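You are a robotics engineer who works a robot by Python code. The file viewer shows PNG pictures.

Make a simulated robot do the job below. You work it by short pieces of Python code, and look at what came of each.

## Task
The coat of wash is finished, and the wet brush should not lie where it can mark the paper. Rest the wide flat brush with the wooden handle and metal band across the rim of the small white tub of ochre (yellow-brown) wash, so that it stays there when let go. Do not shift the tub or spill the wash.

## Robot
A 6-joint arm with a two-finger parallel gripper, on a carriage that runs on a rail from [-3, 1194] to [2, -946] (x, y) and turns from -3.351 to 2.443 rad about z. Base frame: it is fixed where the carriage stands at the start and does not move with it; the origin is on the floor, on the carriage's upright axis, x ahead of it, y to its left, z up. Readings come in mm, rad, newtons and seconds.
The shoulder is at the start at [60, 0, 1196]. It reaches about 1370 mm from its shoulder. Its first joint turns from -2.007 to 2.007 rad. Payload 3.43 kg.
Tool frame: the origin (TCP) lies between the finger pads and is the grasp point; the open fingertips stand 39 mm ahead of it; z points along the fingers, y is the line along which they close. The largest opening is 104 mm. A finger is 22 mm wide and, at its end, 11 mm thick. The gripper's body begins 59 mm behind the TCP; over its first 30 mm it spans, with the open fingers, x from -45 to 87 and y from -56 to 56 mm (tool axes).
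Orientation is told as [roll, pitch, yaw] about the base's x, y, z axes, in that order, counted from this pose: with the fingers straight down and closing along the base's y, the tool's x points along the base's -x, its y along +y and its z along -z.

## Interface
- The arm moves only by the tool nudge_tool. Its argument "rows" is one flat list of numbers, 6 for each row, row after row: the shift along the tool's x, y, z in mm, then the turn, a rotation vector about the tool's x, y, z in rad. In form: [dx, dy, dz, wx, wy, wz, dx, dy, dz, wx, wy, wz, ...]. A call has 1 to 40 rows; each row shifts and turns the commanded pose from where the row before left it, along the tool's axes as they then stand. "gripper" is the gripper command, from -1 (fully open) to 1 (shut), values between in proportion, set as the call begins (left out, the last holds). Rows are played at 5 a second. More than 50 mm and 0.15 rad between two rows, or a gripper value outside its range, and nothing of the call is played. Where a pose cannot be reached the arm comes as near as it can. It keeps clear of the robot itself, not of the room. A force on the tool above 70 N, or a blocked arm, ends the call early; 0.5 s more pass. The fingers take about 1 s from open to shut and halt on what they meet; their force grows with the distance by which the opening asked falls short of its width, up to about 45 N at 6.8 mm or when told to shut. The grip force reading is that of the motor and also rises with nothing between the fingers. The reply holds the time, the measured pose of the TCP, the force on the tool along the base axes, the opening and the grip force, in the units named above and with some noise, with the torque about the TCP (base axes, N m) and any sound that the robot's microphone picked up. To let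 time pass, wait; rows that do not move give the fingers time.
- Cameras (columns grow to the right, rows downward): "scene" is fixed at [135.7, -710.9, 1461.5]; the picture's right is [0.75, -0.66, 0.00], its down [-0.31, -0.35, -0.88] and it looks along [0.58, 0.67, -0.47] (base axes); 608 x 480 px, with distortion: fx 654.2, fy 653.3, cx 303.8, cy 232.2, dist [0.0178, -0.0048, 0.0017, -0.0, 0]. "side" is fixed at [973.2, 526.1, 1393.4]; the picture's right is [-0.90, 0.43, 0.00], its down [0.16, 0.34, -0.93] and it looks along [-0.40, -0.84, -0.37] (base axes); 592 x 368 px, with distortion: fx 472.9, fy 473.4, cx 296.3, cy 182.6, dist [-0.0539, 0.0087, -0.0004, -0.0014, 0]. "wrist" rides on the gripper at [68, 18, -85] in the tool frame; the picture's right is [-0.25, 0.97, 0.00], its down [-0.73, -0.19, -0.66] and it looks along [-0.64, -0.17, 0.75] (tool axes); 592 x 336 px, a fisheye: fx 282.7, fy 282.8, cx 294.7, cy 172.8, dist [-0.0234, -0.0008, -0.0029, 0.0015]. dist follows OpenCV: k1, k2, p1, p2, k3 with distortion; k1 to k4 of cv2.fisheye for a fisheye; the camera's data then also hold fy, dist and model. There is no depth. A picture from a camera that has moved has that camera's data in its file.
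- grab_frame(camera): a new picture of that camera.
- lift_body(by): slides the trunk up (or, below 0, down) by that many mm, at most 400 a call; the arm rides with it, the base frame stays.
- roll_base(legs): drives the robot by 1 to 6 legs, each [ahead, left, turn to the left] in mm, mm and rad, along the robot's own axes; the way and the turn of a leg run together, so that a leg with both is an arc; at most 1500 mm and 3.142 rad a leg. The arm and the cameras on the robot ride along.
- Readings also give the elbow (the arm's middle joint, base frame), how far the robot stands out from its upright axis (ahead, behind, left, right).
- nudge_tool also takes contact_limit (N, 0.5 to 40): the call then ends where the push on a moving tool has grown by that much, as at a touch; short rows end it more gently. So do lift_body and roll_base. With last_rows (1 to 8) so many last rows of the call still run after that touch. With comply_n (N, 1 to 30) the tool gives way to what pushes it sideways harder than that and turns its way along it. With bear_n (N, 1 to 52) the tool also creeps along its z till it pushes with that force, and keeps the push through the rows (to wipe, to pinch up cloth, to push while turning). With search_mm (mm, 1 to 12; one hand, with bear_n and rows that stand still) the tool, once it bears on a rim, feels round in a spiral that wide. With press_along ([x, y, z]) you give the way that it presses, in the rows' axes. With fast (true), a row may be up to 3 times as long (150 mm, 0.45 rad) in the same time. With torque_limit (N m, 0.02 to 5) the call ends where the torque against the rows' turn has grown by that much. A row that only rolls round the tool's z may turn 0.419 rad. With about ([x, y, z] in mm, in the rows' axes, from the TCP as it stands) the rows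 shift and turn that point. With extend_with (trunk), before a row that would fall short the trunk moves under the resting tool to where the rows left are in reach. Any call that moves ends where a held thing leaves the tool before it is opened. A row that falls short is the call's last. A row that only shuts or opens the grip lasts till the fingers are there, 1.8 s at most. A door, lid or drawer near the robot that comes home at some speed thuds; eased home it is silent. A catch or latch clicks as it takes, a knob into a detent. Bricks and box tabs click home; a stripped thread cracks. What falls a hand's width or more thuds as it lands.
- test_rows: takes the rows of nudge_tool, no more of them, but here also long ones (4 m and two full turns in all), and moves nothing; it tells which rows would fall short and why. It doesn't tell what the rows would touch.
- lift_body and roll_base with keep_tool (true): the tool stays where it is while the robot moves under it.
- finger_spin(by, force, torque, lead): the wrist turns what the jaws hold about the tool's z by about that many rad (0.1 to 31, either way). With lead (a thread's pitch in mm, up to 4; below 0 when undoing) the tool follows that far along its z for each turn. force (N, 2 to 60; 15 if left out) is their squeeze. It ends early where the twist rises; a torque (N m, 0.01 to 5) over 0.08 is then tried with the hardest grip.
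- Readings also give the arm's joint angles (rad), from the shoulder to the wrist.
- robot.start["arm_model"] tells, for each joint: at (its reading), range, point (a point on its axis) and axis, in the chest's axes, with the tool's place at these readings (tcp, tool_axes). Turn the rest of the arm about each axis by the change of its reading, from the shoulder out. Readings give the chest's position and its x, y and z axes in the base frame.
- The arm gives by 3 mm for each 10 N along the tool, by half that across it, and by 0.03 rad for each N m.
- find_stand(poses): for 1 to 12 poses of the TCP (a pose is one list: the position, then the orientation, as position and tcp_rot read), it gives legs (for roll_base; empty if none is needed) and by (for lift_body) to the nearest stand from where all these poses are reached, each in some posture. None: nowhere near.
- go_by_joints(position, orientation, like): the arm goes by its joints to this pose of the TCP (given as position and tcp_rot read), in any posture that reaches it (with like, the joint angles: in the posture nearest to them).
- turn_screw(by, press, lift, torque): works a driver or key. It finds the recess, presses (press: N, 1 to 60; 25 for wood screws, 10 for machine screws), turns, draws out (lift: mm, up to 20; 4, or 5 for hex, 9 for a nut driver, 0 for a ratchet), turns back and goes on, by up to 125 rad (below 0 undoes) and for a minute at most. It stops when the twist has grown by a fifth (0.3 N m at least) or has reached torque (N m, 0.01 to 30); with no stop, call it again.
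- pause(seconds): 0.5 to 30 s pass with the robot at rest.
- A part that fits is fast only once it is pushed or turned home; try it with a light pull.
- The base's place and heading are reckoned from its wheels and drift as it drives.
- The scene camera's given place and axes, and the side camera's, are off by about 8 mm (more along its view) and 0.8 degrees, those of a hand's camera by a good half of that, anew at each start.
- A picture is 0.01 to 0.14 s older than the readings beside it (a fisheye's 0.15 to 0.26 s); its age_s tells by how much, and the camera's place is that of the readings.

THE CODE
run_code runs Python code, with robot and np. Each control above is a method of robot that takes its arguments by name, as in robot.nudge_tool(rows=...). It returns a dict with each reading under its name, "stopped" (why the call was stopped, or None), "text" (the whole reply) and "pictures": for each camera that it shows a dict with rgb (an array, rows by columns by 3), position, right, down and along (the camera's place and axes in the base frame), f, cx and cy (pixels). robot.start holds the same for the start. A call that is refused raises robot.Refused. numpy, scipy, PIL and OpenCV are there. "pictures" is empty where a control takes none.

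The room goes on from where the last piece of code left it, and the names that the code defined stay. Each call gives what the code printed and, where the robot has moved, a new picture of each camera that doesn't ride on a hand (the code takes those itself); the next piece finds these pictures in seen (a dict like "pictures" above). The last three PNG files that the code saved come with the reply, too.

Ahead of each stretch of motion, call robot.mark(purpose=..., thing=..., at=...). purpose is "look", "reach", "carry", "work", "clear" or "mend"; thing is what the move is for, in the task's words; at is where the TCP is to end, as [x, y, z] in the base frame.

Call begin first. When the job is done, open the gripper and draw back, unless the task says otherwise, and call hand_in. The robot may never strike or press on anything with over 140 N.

Request:
begin()

```text
The code runs in /workdir/runs/start0.
time_s: 0.0
position: [391.2, -44.0, 1314.0]
tcp_rot: [-0.003, 0.007, -0.121]
force: [-0.6, 0.6, 1.4]
wrist_torque: [0.01, 0.0, 0.04]
grip_width: 103.8
grip_force: 0.0
joint angles: [0.133, -0.007, 0.0, 2.56, -0.002, 0.593, -0.009]
elbow: [97.8, -3.3, 1884.9]
trunk travel left (down, up): [-811.0, 179.0]
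robot x, y, heading: [0.9, -5.5, 0.005]
stands out: [457.0, 291.0, 1424.0, 1176.0]
chest position: [-0.2, 0.7, 1195.5]
chest axes: [[1.0, 0.0, 0.0], [0.0, 1.0, 0.0], [0.0, 0.0, 1.0]]
at 0 s; pictures: scene, side
```

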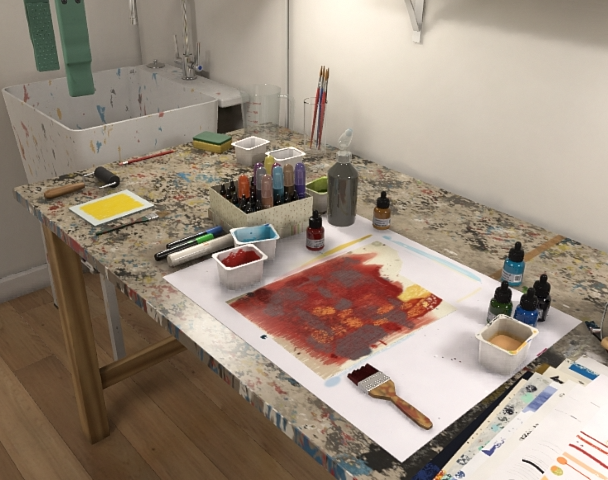

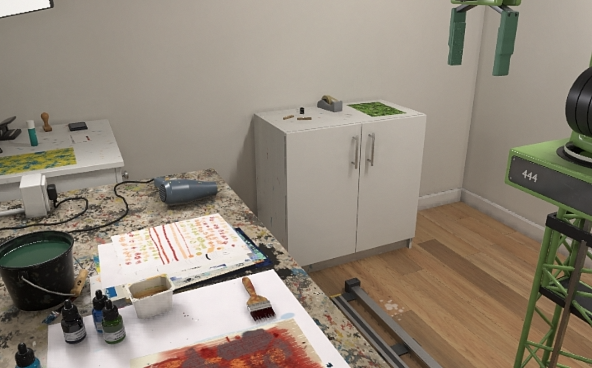

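```python
import cv2, json
from PIL import Image
print(robot.start.keys())
print(robot.start['arm_model'])
pics={}
for c in ['scene','side','wrist']:
    r=robot.grab_frame(camera=c)
    p=r['pictures'][c]
    pics[c]=p
    print(c,{k:v for k,v in p.items() if k!='rgb'})
def crop(p,box,s,name):
    x0,y0,x1,y1=box
    im=p['rgb'] if isinstance(p,dict) else p
    im=cv2.resize(np.ascontiguousarray(im[y0:y1,x0:x1]).astype(np.uint8),None,fx=s,fy=s,interpolation=cv2.INTER_CUBIC)
    Image.fromarray(im).save(name)
def avg(c,n=8):
    L=[robot.grab_frame(camera=c)['pictures'][c] for i in range(n)]
    p=dict(L[-1]); p['rgb']=np.mean([np.array(q['rgb'],float) for q in L],0).round().astype(np.uint8)
    return p
S0=avg('scene');D0=avg('side')
crop(S0,(335,345,455,445),8,'a.png')
crop(D0,(220,265,300,335),12,'b.png')
crop(pics['wrist'],(0,0,592,336),2,'c.png')
```

```text
dict_keys(['stopped', 'text', 'time_s', 'position', 'tcp_rot', 'force', 'wrist_torque', 'grip_width', 'grip_force', 'joint angles', 'elbow', 'trunk travel left (down, up)', 'robot x, y, heading', 'stands out', 'chest position', 'chest axes', 'pictures', 'arm_model'])
{'at': [0.1323, -0.00716, 0.0, 2.56005, -0.00244, 0.59341, -0.00785], 'range': [[-1.95477, 1.95477], [-0.31416, 2.70526], [0.0, 0.0], [0.03491, 2.56563], [-2.86234, 2.86234], [-2.00713, 2.00713], [-3.00197, 3.00197]], 'point': [[60.0, 0.0, -100.0], [60.0, 0.0, 0.0], [58.5, 0.2, 207.0], [101.2, -5.5, 690.3], [220.4, -21.3, 593.7], [392.6, -44.2, 333.5], [392.3, -44.3, 263.5]], 'axis': [[0.0, 0.0, -1.0], [0.1319, 0.9913, 0.0], [0.0, 0.0, 0.0], [0.1319, 0.9913, 0.0], [0.5504, -0.0732, -0.8317], [0.1298, 0.9915, -0.0014], [-0.0049, -0.0007, -1.0]], 'slides': [False, False, False, False, False, False, False], 'tcp': [391.5, -44.4, 119.0], 'tool_axes': [[-0.9925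, 0.122, 0.0048], [0.122, 0.9925, -0.0013], [-0.0049, -0.0007, -1.0]]}
scene {'position': array([ 135.7, -710.9, 1461.5]), 'right': array([ 0.7527, -0.6583,  0.    ]), 'down': array([-0.3084, -0.3526, -0.8835]), 'along': array([ 0.5816,  0.665 , -0.4684]), 'f': 654.2, 'cx': 303.8, 'cy': 232.2, 'fy': 653.3, 'dist': array([ 0.0178, -0.0048,  0.0017, -0.    ,  0.    ]), 'model': 'radial', 'age_s': 0.025}
side {'position': array([ 973.2,  526.1, 1393.4]), 'right': array([-0.9037,  0.4281,  0.    ]), 'down': array([ 0.159 ,  0.3357, -0.9284]), 'along': array([-0.3975, -0.8391, -0.3715]), 'f': 472.9, 'cx': 296.3, 'cy': 182.6, 'fy': 473.4, 'dist': array([-0.0539,  0.0087, -0.0004, -0.0014,  0.    ]), 'model': 'radial', 'age_s': 0.039}
wrist {'position': array([ 326.3,  -18. , 1399.9]), 'right': array([ 0.3696,  0.9291, -0.0039]), 'down': array([ 0.7037, -0.2773,  0.6542]), 'along': array([ 0.6068, -0.2445, -0.7563]), 'f': 282.7, 'cx': 294.7, 'cy': 172.8, 'fy': 282.8, 'dist': array([-0.0234, -0.0008, -0.0029,  0.0015]), 'model': 'fisheye', 'age_s': 0.238}
at 0 s; pictures: a.png, b.png, c.png
```

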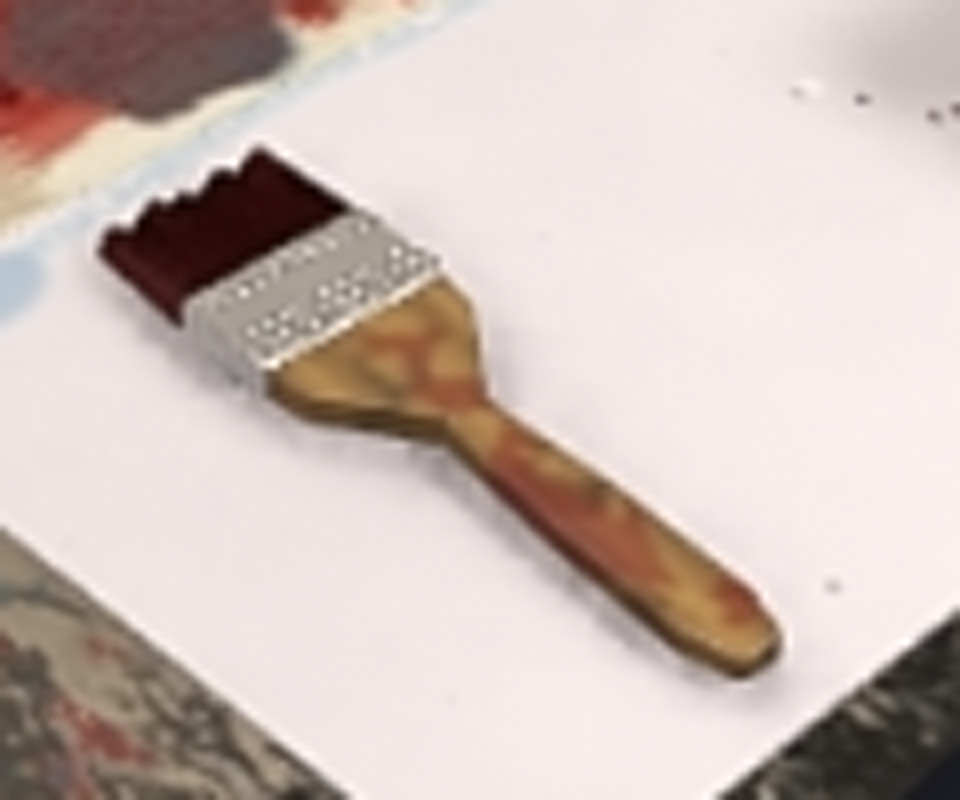

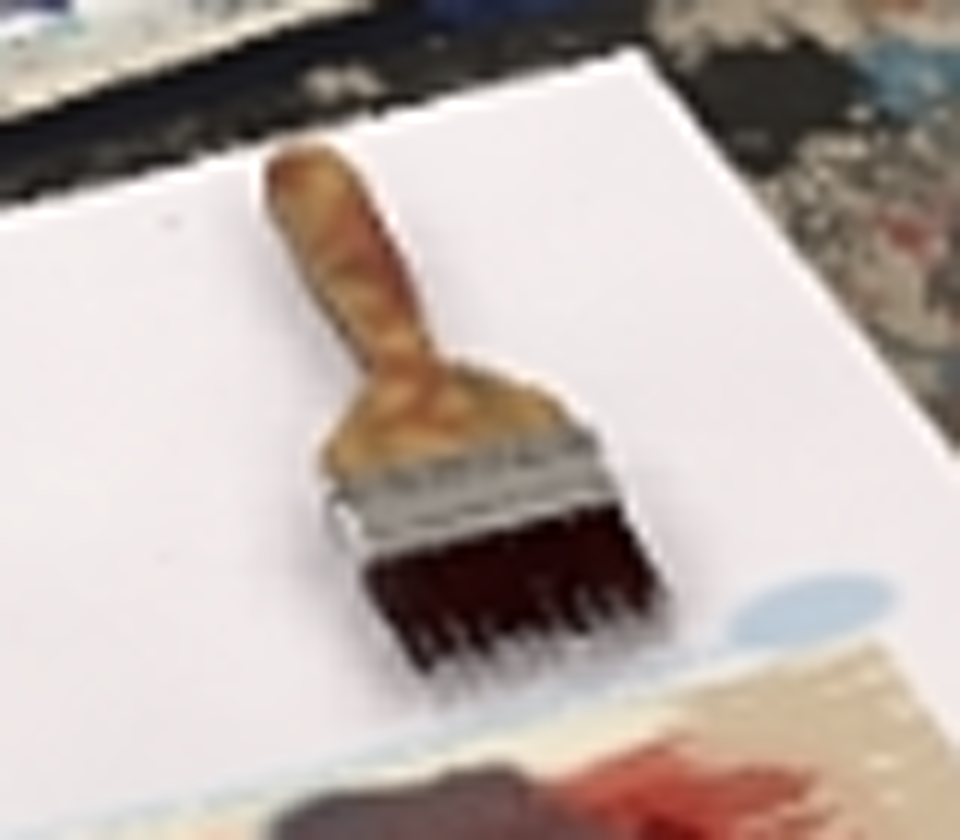

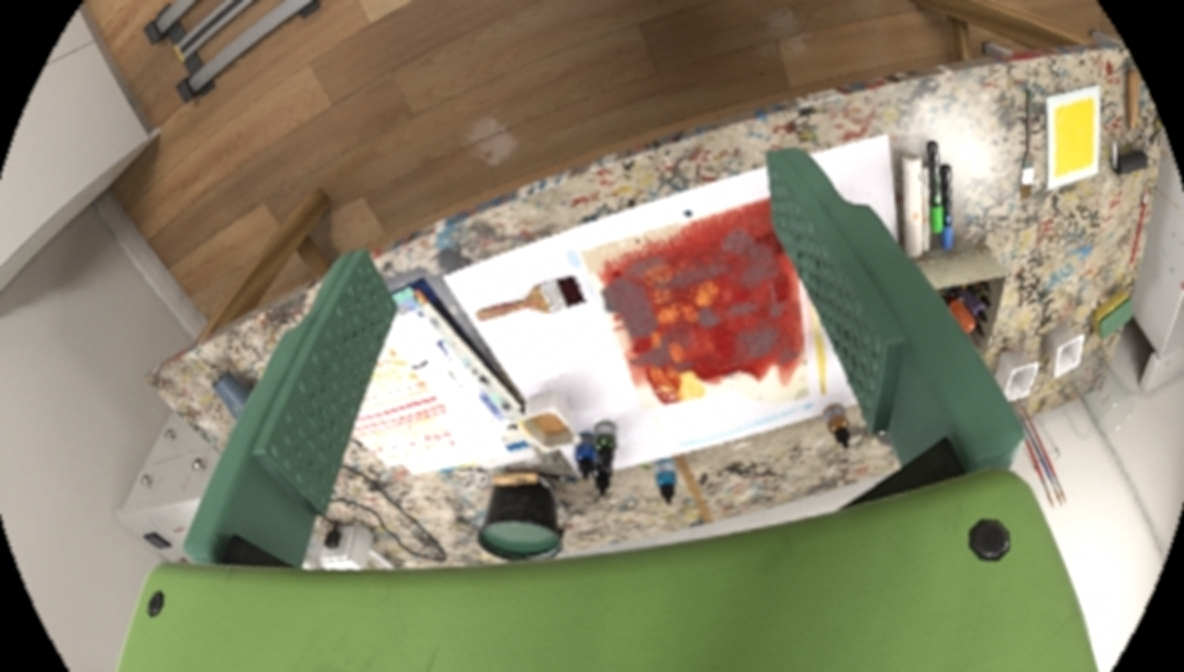

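```python
W0=avg('wrist')
crop(S0,(460,265,590,395),8,'a.png')
crop(D0,(50,260,200,360),8,'b.png')
crop(W0,(210,120,350,260),7,'c.png')
```

```text
at 0 s; pictures: a.png, b.png, c.png
```

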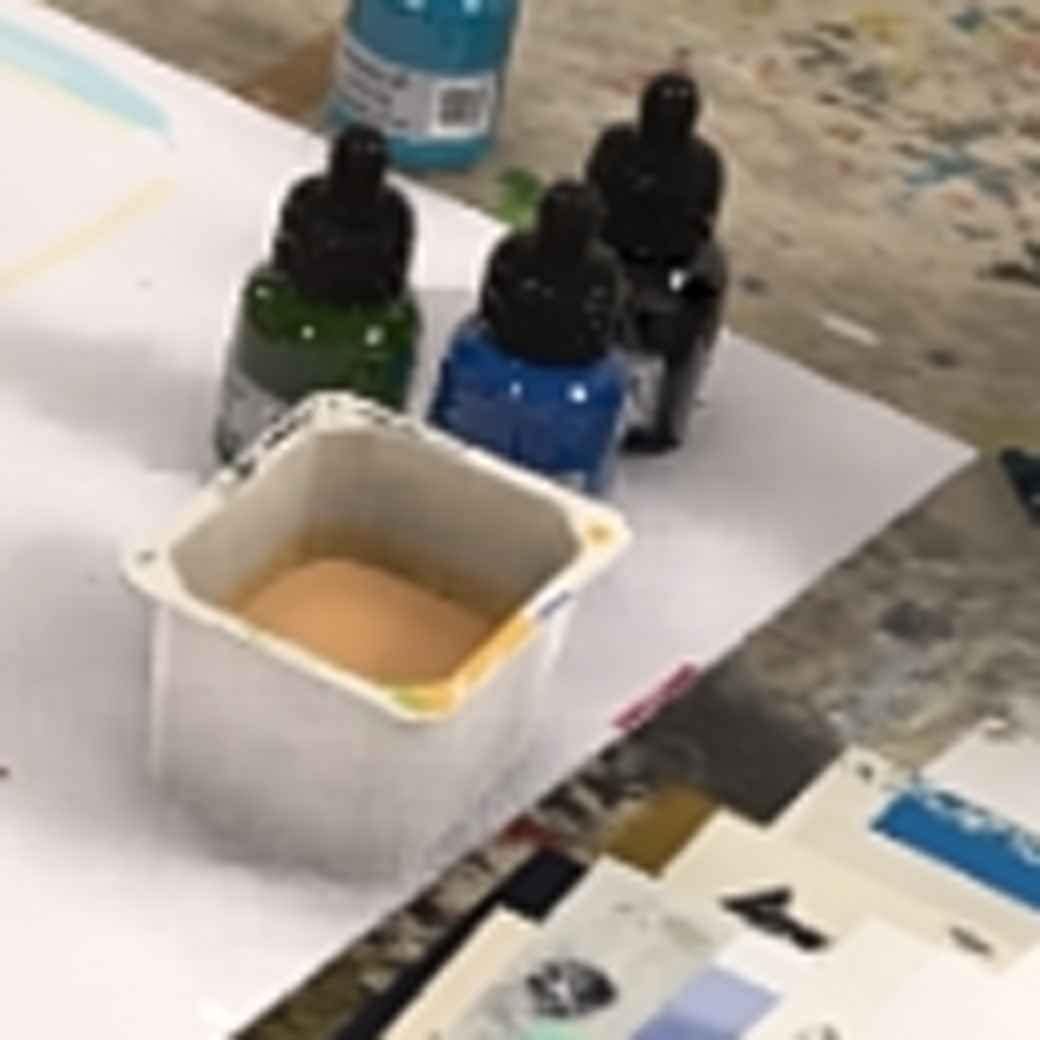

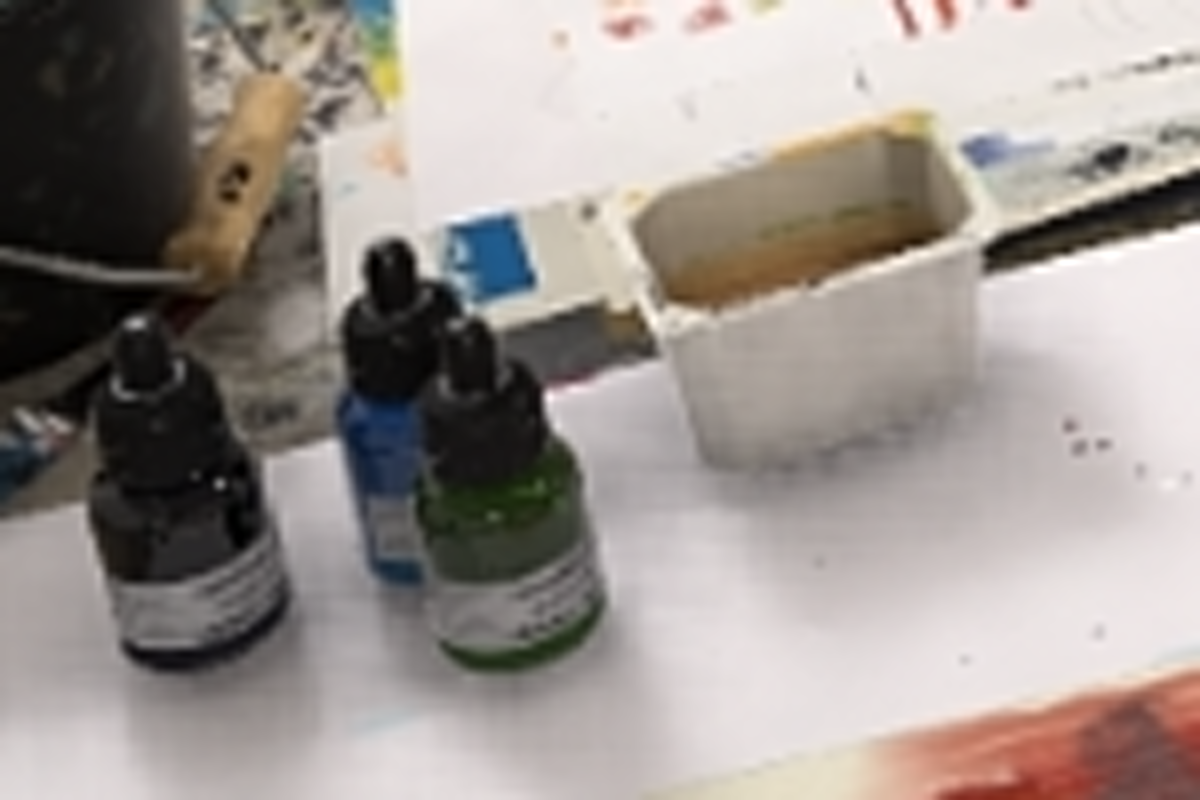

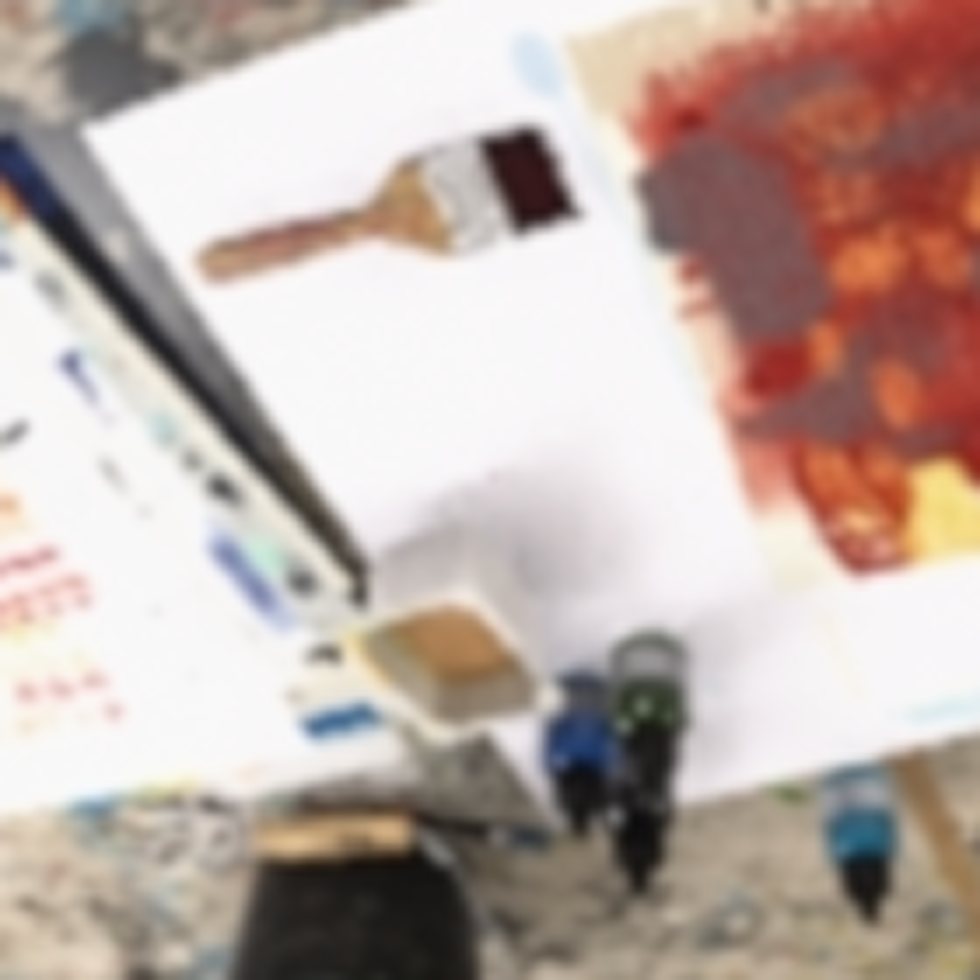

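```python
from scipy.spatial.transform import Rotation as Rot
from scipy.optimize import least_squares
def KD(p): return np.array([[p['f'],0,p['cx']],[0,p['fy'],p['cy']],[0,0,1.]]),np.array(p['dist'],float)
def Rm(p):
    M=np.array([p['right'],p['down'],p['along']],float).T
    u,s,vt=np.linalg.svd(M); return u@vt
def ray(p,uv):
    K,D=KD(p); a=np.array([[uv]],float)
    n=(cv2.fisheye.undistortPoints(a,K,D) if p['model']=='fisheye' else cv2.undistortPoints(a,K,D))[0,0]
    d=Rm(p)@np.array([n[0],n[1],1]); return np.array(p['position'],float),d/np.linalg.norm(d)
def proj(p,X):
    X=np.atleast_2d(np.array(X,float)); K,D=KD(p)
    c=(X-np.array(p['position']))@Rm(p)
    if p['model']=='fisheye':
        r=np.hypot(c[:,0],c[:,1]); th=np.arctan2(r,c[:,2]); td=th*(1+D[0]*th**2+D[1]*th**4+D[2]*th**6+D[3]*th**8)
        return np.c_[K[0,0]*td*c[:,0]/r+K[0,2],K[1,1]*td*c[:,1]/r+K[1,2]]
    return cv2.projectPoints(c,np.zeros(3),np.zeros(3),K,D)[0][:,0]
def tri(obs):
    A=np.zeros((3,3));b=np.zeros(3)
    for p,uv in obs:
        o,d=ray(p,uv);M=np.eye(3)-np.outer(d,d);A+=M;b+=M@o
    X=np.linalg.solve(A,b); return X,[np.round(proj(p,X)[0]-uv,1) for p,uv in obs]
def onz(p,uv,z):
    o,d=ray(p,uv); return o+d*(z-o[2])/d[2]
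def cp(x0,y0,s): return lambda X,Y: np.array([x0+(X+.5)/s-.5,y0+(Y+.5)/s-.5])
s1=cp(335,345,8);d1=cp(220,265,12);s2=cp(460,265,8);d2=cp(50,260,8);w1=cp(210,120,7)
O={
'paper_c':{'S':np.array([401.5,461.5]),'D':d1(636,46),'W':w1(82,126)},
'hend':{'S':s1(765,655),'D':d1(298,148),'W':w1(200,266)},
'fer_b_near':{'S':s1(184,300),'D':d1(620,500),'W':w1(478,138)},
'fer_b_far':{'S':s1(355,207),'D':d1(368,562),'W':w1(516,236)},
'fer_h_near':{'S':s1(266,370),'D':d1(594,432),'W':w1(418,158)},
'fer_h_far':{'S':s1(442,272),'D':d1(338,488),'W':w1(454,255)},
'br_near':{'S':s1(100,243),'D':d1(664,595),'W':w1(536,125)},
'br_far':{'S':s1(260,147),'D':d1(422,672),'W':w1(580,215)},
'neck':{'S':s1(470,412),'D':d1(402,362),'W':w1(368,222)},
'spot1':{'S':s1(833,585),'D':d1(172,219)},
'spot2':{'S':s1(862,99),'D':d2(1141,470)},
'spot3':{'S':s2(92,578),'D':d2(820,562)},
'tubA':{'S':s2(120,565),'D':d2(998,232),'W':w1(470,592)},
'tubB':{'S':s2(428,718),'D':d2(928,112),'W':w1(340,640)},
'tubC':{'S':s2(630,528),'D':d2(610,200),'W':w1(436,738)},
'tubD':{'S':s2(332,394),'D':d2(668,332),'W':w1(556,700)},
'green':{'S':s2(360,132),'D':d2(465,322)},
'blue':{'S':s2(570,186),'D':d2(388,243),'W':w1(580,830)},
'black':{'S':s2(672,78),'D':d2(140,320),'W':w1(638,888)},
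'pink':{'S':s2(657,697),'D':d2(572,384)},
}
C={'S':S0,'D':D0,'W':W0}
for k,o in O.items():
    X,e=tri([(C[c],uv) for c,uv in o.items()]); print(k,X.round(1),e)
def adj(p,v):
    q=dict(p); R=Rot.from_rotvec(v[3:]).as_matrix()@Rm(p)
    q['position']=np.array(p['position'])+v[:3]; q['right'],q['down'],q['along']=R.T; return q
names=list(O)
X0=np.array([tri([(C[c],uv) for c,uv in O[k].items()])[0] for k in names])
def res(x):
    Cs={c:adj(C[c],x[6*i:6*i+6]) for i,c in enumerate('SDW')}
    P=x[18:].reshape(-1,3); r=[]
    for k,X in zip(names,P):
        for c,uv in O[k].items(): r+=list((proj(Cs[c],X)[0]-uv)/0.6)
    sg=np.r_[[6]*3,[.009]*3,[6]*3,[.009]*3,[3]*3,[.005]*3]
    return np.r_[r,x[:18]/sg]
sol=least_squares(res,np.r_[np.zeros(18),X0.ravel()],loss='soft_l1',x_scale='jac')
print(sol.x[:18].reshape(3,6).round(4),sol.cost)
P=dict(zip(names,sol.x[18:].reshape(-1,3)))
for k in P: print(k,P[k].round(1))
```

```text
paper_c [ 623.1 -339.8  809.7] [array([-1.3,  2.1]), array([ 0. , -0.4]), array([0.6, 1. ])]
hend [ 695.1 -327.7  813.9] [array([-1. ,  2.1]), array([ 0.2, -0.4]), array([0.6, 1. ])]
fer_b_near [ 682.  -203.8  815.5] [array([-0.8,  2.9]), array([ 0.4, -1. ]), array([1.3, 1.3])]
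fer_b_far [ 725.7 -207.   815.6] [array([-0. ,  2.6]), array([ 0.3, -1.3]), array([1.5, 0.7])]
fer_h_near [ 679.8 -226.   815.4] [array([-1.1,  2.8]), array([-0.6, -1.6]), array([1.4, 0.5])]
fer_h_far [ 723.8 -230.4  815.8] [array([-0.1,  2.8]), array([-0.4, -2. ]), array([1.8, 0.1])]
br_near [ 684.1 -181.3  813.6] [array([-0.1,  2.7]), array([ 0.2, -1.5]), array([1.6, 0.7])]
br_far [ 726.9 -181.3  813. ] [array([-0.1,  2.8]), array([-0.1, -1.8]), array([1.7, 0.5])]
neck [ 700.8 -257.1  814.6] [array([-0.6,  2.6]), array([ 0.4, -0.9]), array([1.1, 1. ])]
spot1 [ 723.3 -320.7  810.1] [array([-0.6,  0.3]), array([-0.4, -0.2])]
spot2 [ 834.9 -240.1  808.3] [array([-0.2,  0.1]), array([-0.2, -0.1])]
spot3 [ 912.  -238.3  808. ] [array([-0.2,  0.1]), array([-0.1, -0.1])]
tubA [ 853.9 -280.8  859.6] [array([0.5, 2.5]), array([ 0.8, -1. ]), array([1.3, 0.8])]
tubB [ 859.6 -343.4  859.4] [array([0.5, 1.9]), array([ 0.4, -1.1]), array([1.1, 0.3])]
tubC [ 938.7 -336.1  857.8] [array([0.4, 2.6]), array([ 1.1, -0.5]), array([1.1, 1.1])]
tubD [ 932.9 -274.9  858. ] [array([0.8, 3. ]), array([ 1.2, -1.2]), array([1.6, 1. ])]
green [ 978.3 -244.4  891.4] [array([ 0.1, -0.1]), array([0.1, 0.1])]
blue [ 988.9 -287.1  889. ] [array([0.7, 2.9]), array([ 1.8, -0.1]), array([1.2, 1.7])]
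black [1041.8 -278.9  888.8] [array([1.2, 2.9]), array([ 2.2, -0.2]), array([1.5, 1.6])]
pink [ 958.9 -335.3  809.5] [array([-1.5,  1. ]), array([-1.1, -0.8])]
[[-2.6095e+00 -2.7624e+00 -4.8300e-01 -5.6000e-03  3.0000e-03 -5.1000e-03]
 [-3.7700e-01 -4.7036e+00 -4.9069e+00  3.5000e-03 -1.1000e-03  6.7000e-03]
 [ 7.1150e-01  1.8148e+00  1.1453e+00  1.6000e-03 -2.3000e-03  2.3000e-03]] 14.476738878802294
paper_c [ 629.  -344.1  799.5]
hend [ 701.5 -331.9  803.9]
fer_b_near [ 688.4 -206.3  806.7]
fer_b_far [ 732.  -209.3  806.4]
fer_h_near [ 686.3 -228.7  806. ]
fer_h_far [ 730.2 -232.5  806.4]
br_near [ 690.1 -183.3  804.5]
br_far [ 733.1 -183.2  803.8]
neck [ 707.2 -260.1  805.2]
spot1 [ 727.4 -326.8  799.6]
spot2 [ 839.1 -246.4  797.8]
spot3 [ 916.8 -244.9  797.2]
tubA [ 861.3 -283.6  850.5]
tubB [ 866.9 -346.9  849.4]
tubC [ 947.  -339.8  848.7]
tubD [ 940.9 -277.4  849.2]
green [ 983.5 -250.9  881.1]
blue [ 997.3 -290.2  881. ]
black [1050.5 -281.6  880.9]
pink [ 966.1 -342.6  798.4]
at 0 s; pictures: none, as the robot has not moved
```

```python
R0=np.diag([-1.,1,-1])
def Rt(rpy): return Rot.from_euler('xyz',rpy).as_matrix()@R0
def rows_from(p0,Ra,poses):
    rows=[];p=np.array(p0,float);R=Ra
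    for q,Q in poses:
        rows+=list(R.T@(q-p))+list(Rot.from_matrix(R.T@Q).as_rotvec());p=q;R=Q
    return [float(v) for v in rows]
def bez(ctrl,t):
    c=[np.array(a,float) for a in ctrl]
    while len(c)>1: c=[a*(1-t)+b*t for a,b in zip(c[:-1],c[1:])]
    return c[0]
def path(st,ctrl,rpy,n):
    p0=np.array(st['position'],float);Ra=Rt(st['tcp_rot']);Rb=Rt(rpy)
    w=Rot.from_matrix(Ra.T@Rb).as_rotvec()
    ts=np.linspace(0,1,400);pts=np.array([bez([p0]+ctrl,t) for t in ts])
    L=np.r_[0,np.cumsum(np.linalg.norm(np.diff(pts,axis=0),axis=1))];L/=L[-1]
    v=np.minimum(1,np.minimum(np.arange(n)+.6,np.arange(n)[::-1]+.6)/max(1,min(3.,n/2.5)));s=np.cumsum(v)/v.sum()
    poses=[(bez([p0]+ctrl,np.interp(a,L,ts)),Ra@Rot.from_rotvec(w*a).as_matrix()) for a in s]
    return rows_from(p0,Ra,poses)
def gv(w): return 1-2*w/104
st=robot.start
tgt=[704,-296,930]
rows=path(st,[[690,-285,1150],tgt],[0,0,1.503],17)
a=np.array(rows).reshape(-1,6);print(np.linalg.norm(a[:,:3],axis=1).max(),np.linalg.norm(a[:,3:],axis=1).max())
t=robot.test_rows(rows=rows);print(t['text'])
fake={'position':tgt,'tcp_rot':[0,0,1.503]}
print(robot.test_rows(rows=rows_from(tgt,Rt([0,0,1.503]),[(np.array([704,-296,835.]),Rt([0,0,1.503])),(np.array([908,-365,930.]),Rt([0,0,1.66])),(np.array([908,-365,885.]),Rt([0,0,1.66]))]))['text'])
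```

```text
41.03064903933116 0.11436642594097685
would fall short: row 9, 10, 11, 12, 13, 14, 15, 16, 17 (row 9: the arm would meet the robot's body; short by 16.0 mm and 0.035 rad; no clear posture reaches the last pose from here; it does with the tool turned by [-0.262, 0.017, 0.0] rad about the base axes; with extend_with the robot looks for a place from which the rows are in reach)
would fall short: row 1, 2, 3 (row 1: joint 3 at its end (1 is at the shoulder); short by 93.0 mm and 0.0 rad; no clear posture reaches the last pose from here; with extend_with the robot looks for a place from which the rows are in reach)
at 0 s; pictures: scene, side
```

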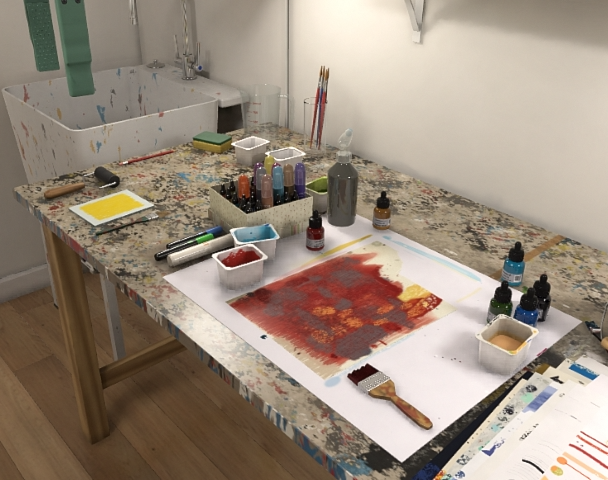

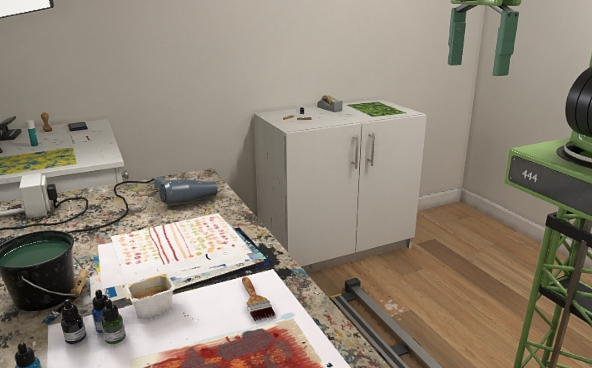

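```python
for yaw in [1.503,1.503-np.pi]:
    poses=[[704,-296,930,0,0,yaw],[704,-296,832,0,0,yaw],[908,-365,930,0,0,yaw+.16],[908,-365,882,0,0,yaw+.16]]
    print(yaw,robot.find_stand(poses=poses)['text'])
    rows=path(st,[[690,-285,1150],tgt],[0,0,yaw],17)
    rows+=rows_from(tgt,Rt([0,0,yaw]),[(np.array(q[:3],float),Rt(q[3:])) for q in poses[1:]])
    print(robot.test_rows(rows=rows)['text'])
    for q in poses:
        print(q,robot.test_rows(rows=rows_from(st['position'],Rt(st['tcp_rot']),[(np.array(q[:3],float),Rt(q[3:]))]))['text'])
```

```text
1.503 legs: [[0.2, -72.5, 0.0]]
by: 0.0
would fall short: row 9, 10, 11, 12, 13, 14, 15, 16, 17, 18, 19, 20 (row 9: the arm would meet the robot's body; short by 16.0 mm and 0.035 rad; no clear posture reaches the last pose from here; it does with the tool turned by [-0.262, -0.017, 0.0] rad about the base axes; with extend_with the robot looks for a place from which the rows are in reach)
[704, -296, 930, 0, 0, 1.503] would fall short: row 1 (row 1: the arm would meet the robot's body; short by 195.0 mm and 0.576 rad; no clear posture reaches the last pose from here; it does with the tool turned by [-0.262, 0.017, 0.0] rad about the base axes; with extend_with the robot looks for a place from which the rows are in reach)
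[704, -296, 832, 0, 0, 1.503] would fall short: row 1 (row 1: joint 3 at its end (1 is at the shoulder); short by 603.0 mm and 1.571 rad; no clear posture reaches the last pose from here; it does with the tool turned by [-0.262, 0.017, 0.0] rad about the base axes; with extend_with the robot looks for a place from which the rows are in reach)
[908, -365, 930, 0, 0, 1.6629999999999998] would fall short: row 1 (row 1: the arm would meet the robot's body; short by 207.0 mm and 0.506 rad; no clear posture reaches the last pose from here; it does with the tool turned by [-0.262, -0.017, 0.0] rad about the base axes; with extend_with the robot looks for a place from which the rows are in reach)
[908, -365, 882, 0, 0, 1.6629999999999998] would fall short: row 1 (row 1: the arm would meet the robot's body; short by 214.0 mm and 0.506 rad; no clear posture reaches the last pose from here; it does with the tool turned by [-0.262, -0.017, 0.0] rad about the base axes; with extend_with the robot looks for a place from which the rows are in reach)
-1.6385926535897932 legs: [[0.2, -72.5, 0.0]]
by: 0.0
would fall short: row 9, 10, 11, 12, 13, 14, 15, 16, 17, 18, 19, 20 (row 9: the arm would meet the robot's body; short by 16.0 mm and 0.035 rad; no clear posture reaches the last pose from here; it does with the tool turned by [-0.262, -0.017, 0.0] rad about the base axes; with extend_with the robot looks for a place from which the rows are in reach)
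[704, -296, 930, 0, 0, -1.6385926535897932] would fall short: row 1 (row 1: the arm would meet the robot's body; short by 197.0 mm and 0.541 rad; no clear posture reaches the last pose from here; it does with the tool turned by [-0.262, 0.017, 0.0] rad about the base axes; with extend_with the robot looks for a place from which the rows are in reach)
[704, -296, 832, 0, 0, -1.6385926535897932] would fall short: row 1 (row 1: joint 3 at its end (1 is at the shoulder); short by 603.0 mm and 1.449 rad; no clear posture reaches the last pose from here; it does with the tool turned by [-0.262, 0.017, 0.0] rad about the base axes; with extend_with the robot looks for a place from which the rows are in reach)
[908, -365, 930, 0, 0, -1.4785926535897933] would fall short: row 1 (row 1: the arm would meet the robot's body; short by 210.0 mm and 0.401 rad; no clear posture reaches the last pose from here; it does with the tool turned by [-0.262, -0.017, 0.0] rad about the base axes; with extend_with the robot looks for a place from which the rows are in reach)
[908, -365, 882, 0, 0, -1.4785926535897933] would fall short: row 1 (row 1: the arm would meet the robot's body; short by 217.0 mm and 0.401 rad; no clear posture reaches the last pose from here; it does with the tool turned by [-0.262, -0.017, 0.0] rad about the base axes; with extend_with the robot looks for a place from which the rows are in reach)
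at 0 s; pictures: scene, side
```

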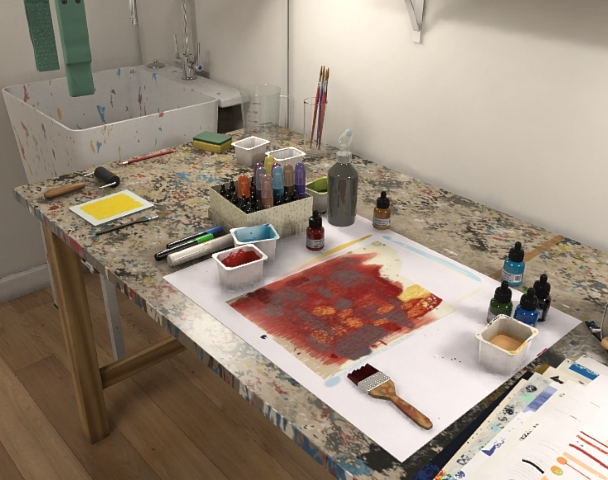

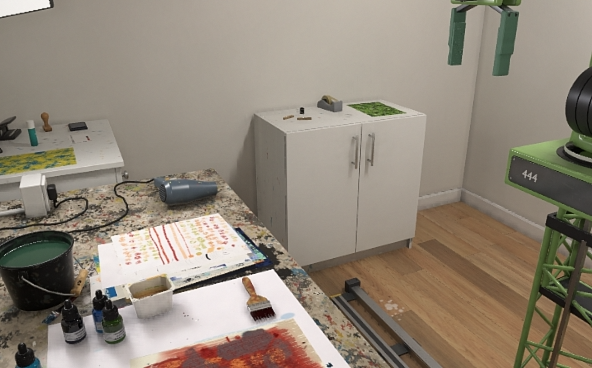

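```python
robot.mark(purpose="reach",thing="wide flat brush",at=tgt)
st=robot.roll_base(legs=[[0,-250,0]]);print(st['text'])
W1=avg('wrist');st1=st
rows=path(st,[[690,-296,1150],tgt],[0,0,1.503],15)
a=np.array(rows).reshape(-1,6);print(np.linalg.norm(a[:,:3],axis=1).max(),np.linalg.norm(a[:,3:],axis=1).max())
yaw=1.503
poses=[[704,-296,832,0,0,yaw],[908,-365,930,0,0,yaw+.16],[908,-365,882,0,0,yaw+.16]]
t=robot.test_rows(rows=rows+rows_from(tgt,Rt([0,0,yaw]),[(np.array(q[:3],float),Rt(q[3:])) for q in poses]));print(t)
```

```text
time_s: 2.1
position: [392.1, -293.3, 1315.1]
tcp_rot: [-0.001, 0.005, -0.126]
force: [0.7, 0.1, -0.1]
wrist_torque: [0.01, 0.01, 0.0]
grip_width: 103.8
grip_force: 0.1
joint angles: [0.133, -0.007, 0.0, 2.56, -0.002, 0.593, -0.009]
elbow: [105.2, -253.8, 1886.4]
trunk travel left (down, up): [-811.0, 179.0]
robot x, y, heading: [-4.8, -248.4, -0.001]
stands out: [457.0, 291.0, 1673.0, 929.0]
chest position: [0.3, -248.4, 1195.6]
chest axes: [[1.0, -0.0038, 0.0], [0.0038, 1.0, 0.0001], [0.0, -0.0001, 1.0]]
42.411944582963734 0.13352488789095082
{'stopped': None, 'text': 'every row is in reach', 'every row is in reach': '', 'pictures': {}}
at 2 s; pictures: scene, side
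```

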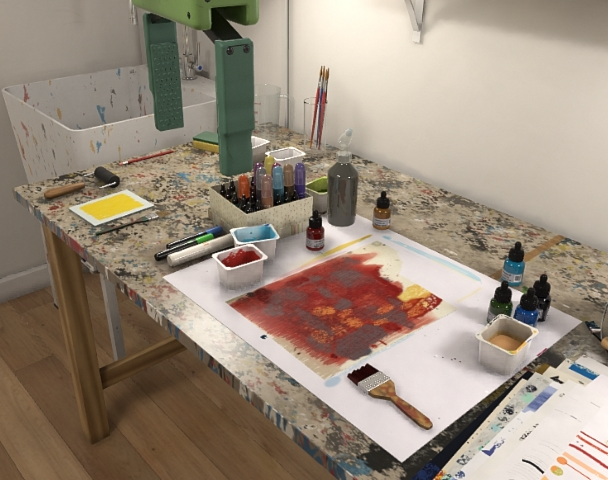

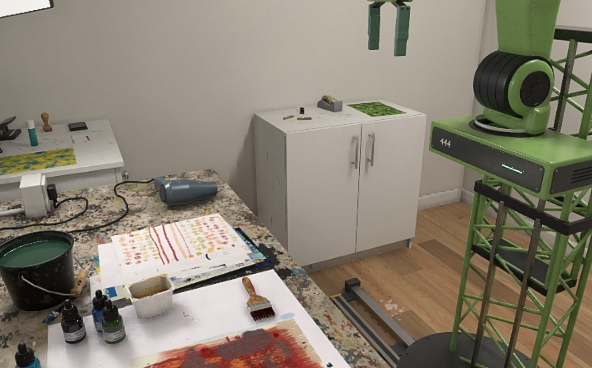

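```python
S1=avg('scene');D1=avg('side')
robot.mark(purpose="reach",thing="wide flat brush",at=tgt)
st=robot.nudge_tool(rows=rows,gripper=gv(46));print(st['text'])
st2=st;W2=avg('wrist');S2=avg('scene');D2=avg('side')
crop(W2,(0,0,592,336),2.5,'a.png')
crop(S1,(130,0,280,190),5,'b.png')
crop(W1,(0,0,592,336),2,'c.png')
```

```text
time_s: 5.5
position: [702.0, -298.2, 930.7]
tcp_rot: [0.001, 0.002, 1.504]
force: [0.0, 0.2, 1.3]
wrist_torque: [0.01, -0.03, -0.01]
grip_width: 45.8
grip_force: 0.2
joint angles: [0.072, 0.88, 0.0, 2.182, -0.017, 0.08, -1.562]
elbow: [620.4, -291.1, 1600.4]
joints allow a turn about the tool's z of: [4.712, -1.571]
trunk travel left (down, up): [-811.0, 179.0]
robot x, y, heading: [-0.2, -246.3, -0.002]
stands out: [760.0, 291.0, 1673.0, 928.0]
chest position: [0.9, -249.5, 1196.1]
chest axes: [[1.0, -0.0038, 0.0], [0.0038, 1.0, 0.0003], [0.0, -0.0003, 1.0]]
at 5 s; pictures: scene, side, a.png, b.png, c.png
```

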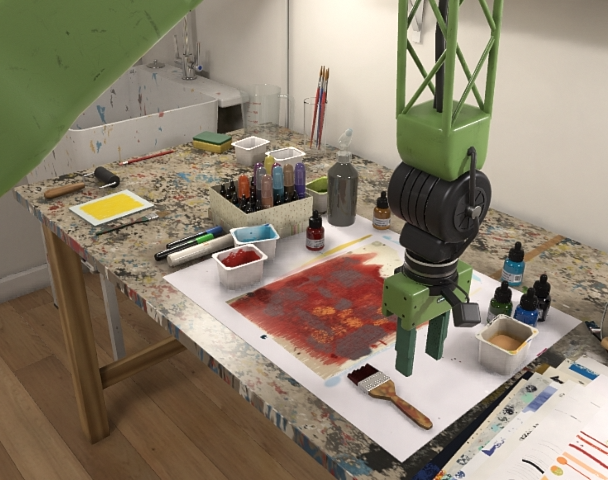

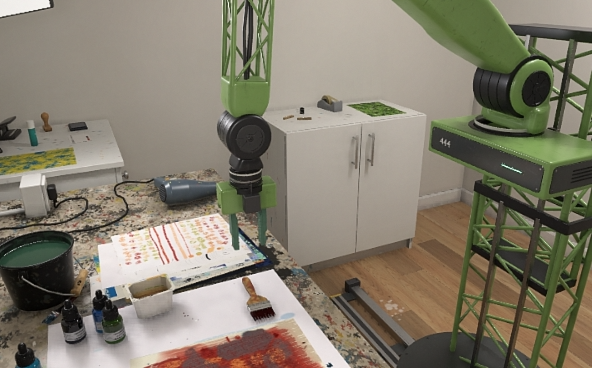

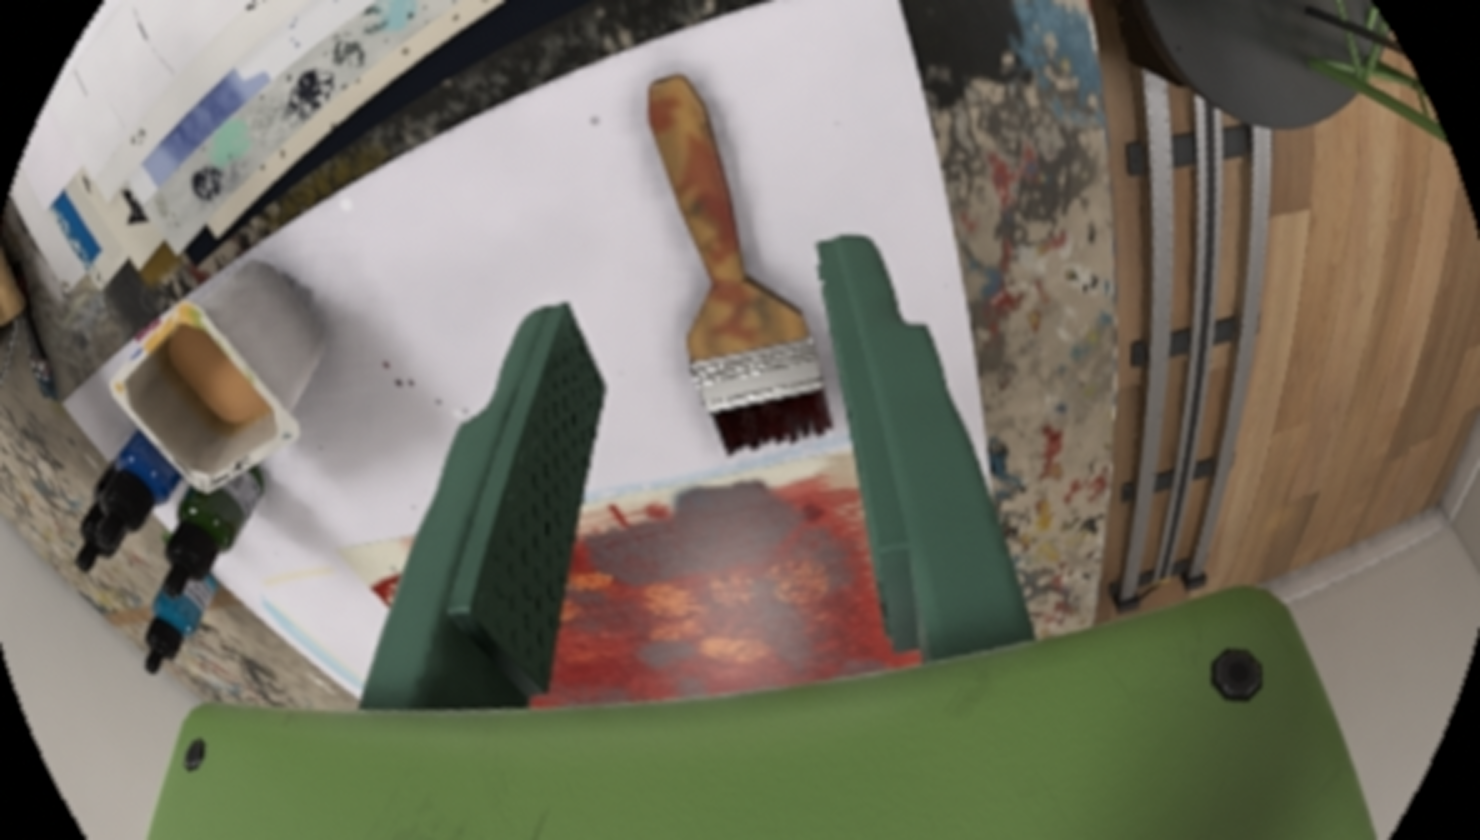

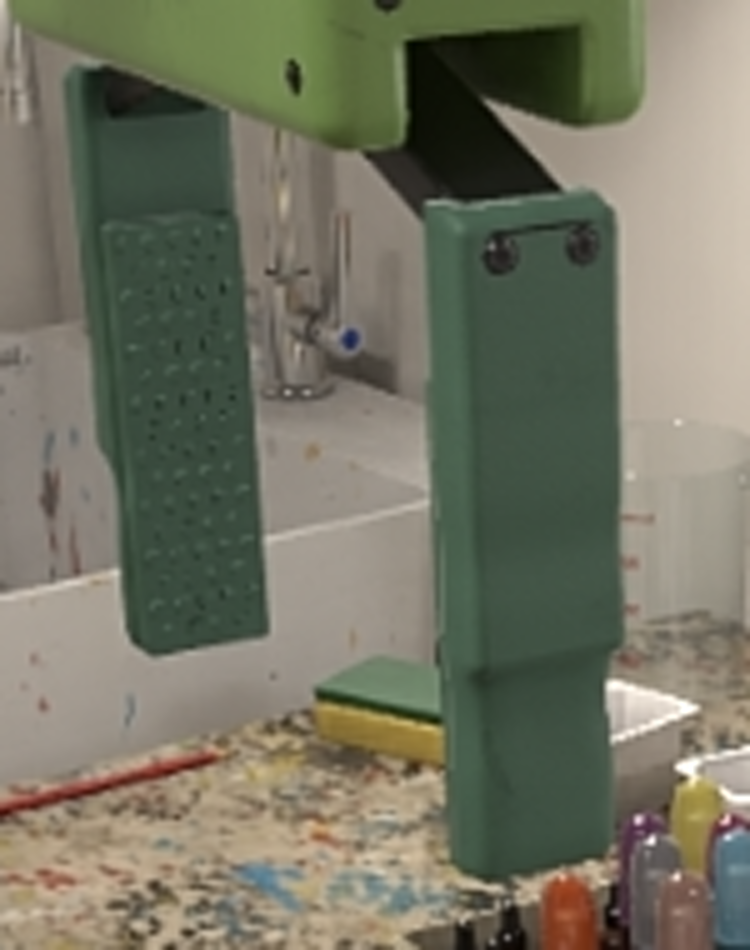

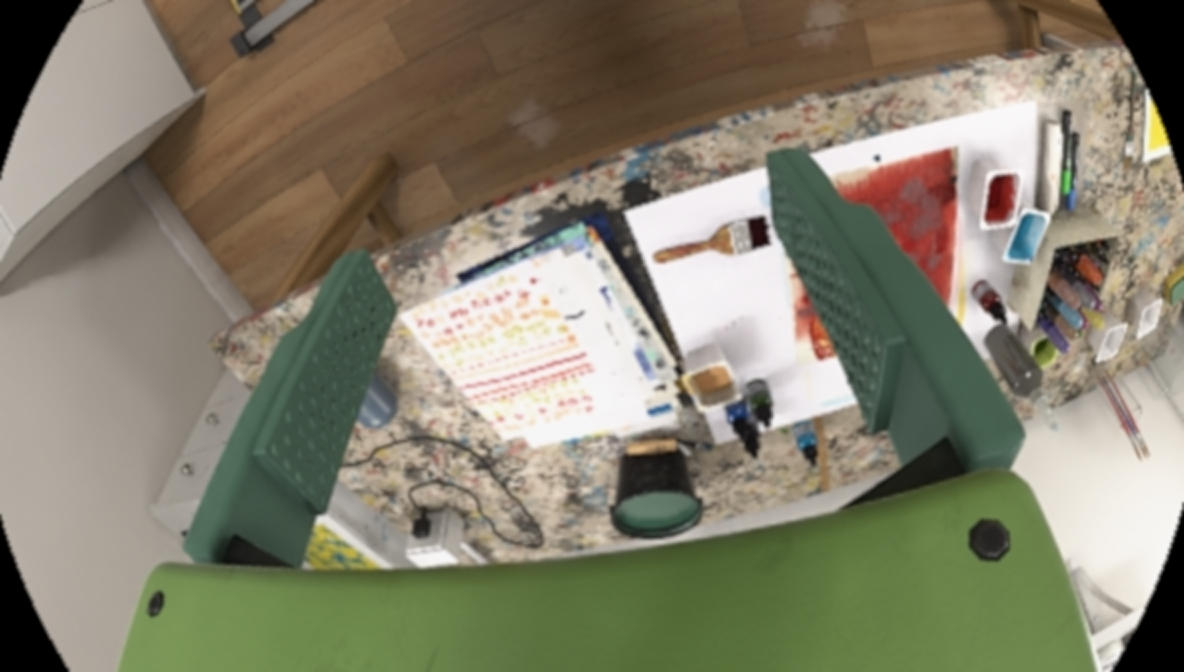

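```python
crop(W2,(170,10,390,270),5,'a.png')
crop(S2,(370,270,490,390),8,'b.png')
crop(D2,(205,170,295,260),10,'c.png')
for s_,W in [(robot.start,W0),(st1,W1),(st2,W2)]:
    R=Rt(s_['tcp_rot']);print(R.T@(W['position']-s_['position']),(R.T@Rm(W)).round(4))
```

```text
[ 68.16344757  17.7197921  -85.47849662] [[-2.548e-01 -7.274e-01 -6.371e-01]
 [ 9.670e-01 -1.923e-01 -1.672e-01]
 [-8.000e-04 -6.587e-01  7.524e-01]]
[ 68.15189535  18.14877923 -84.57849001] [[-0.2527 -0.7287 -0.6365]
 [ 0.9675 -0.1913 -0.1652]
 [-0.0014 -0.6576  0.7534]]
[ 67.68318786  17.51698876 -84.44732788] [[-0.2537 -0.7283 -0.6365]
 [ 0.9673 -0.1921 -0.1658]
 [-0.0015 -0.6577  0.7532]]
at 5 s; pictures: a.png, b.png, c.png
```

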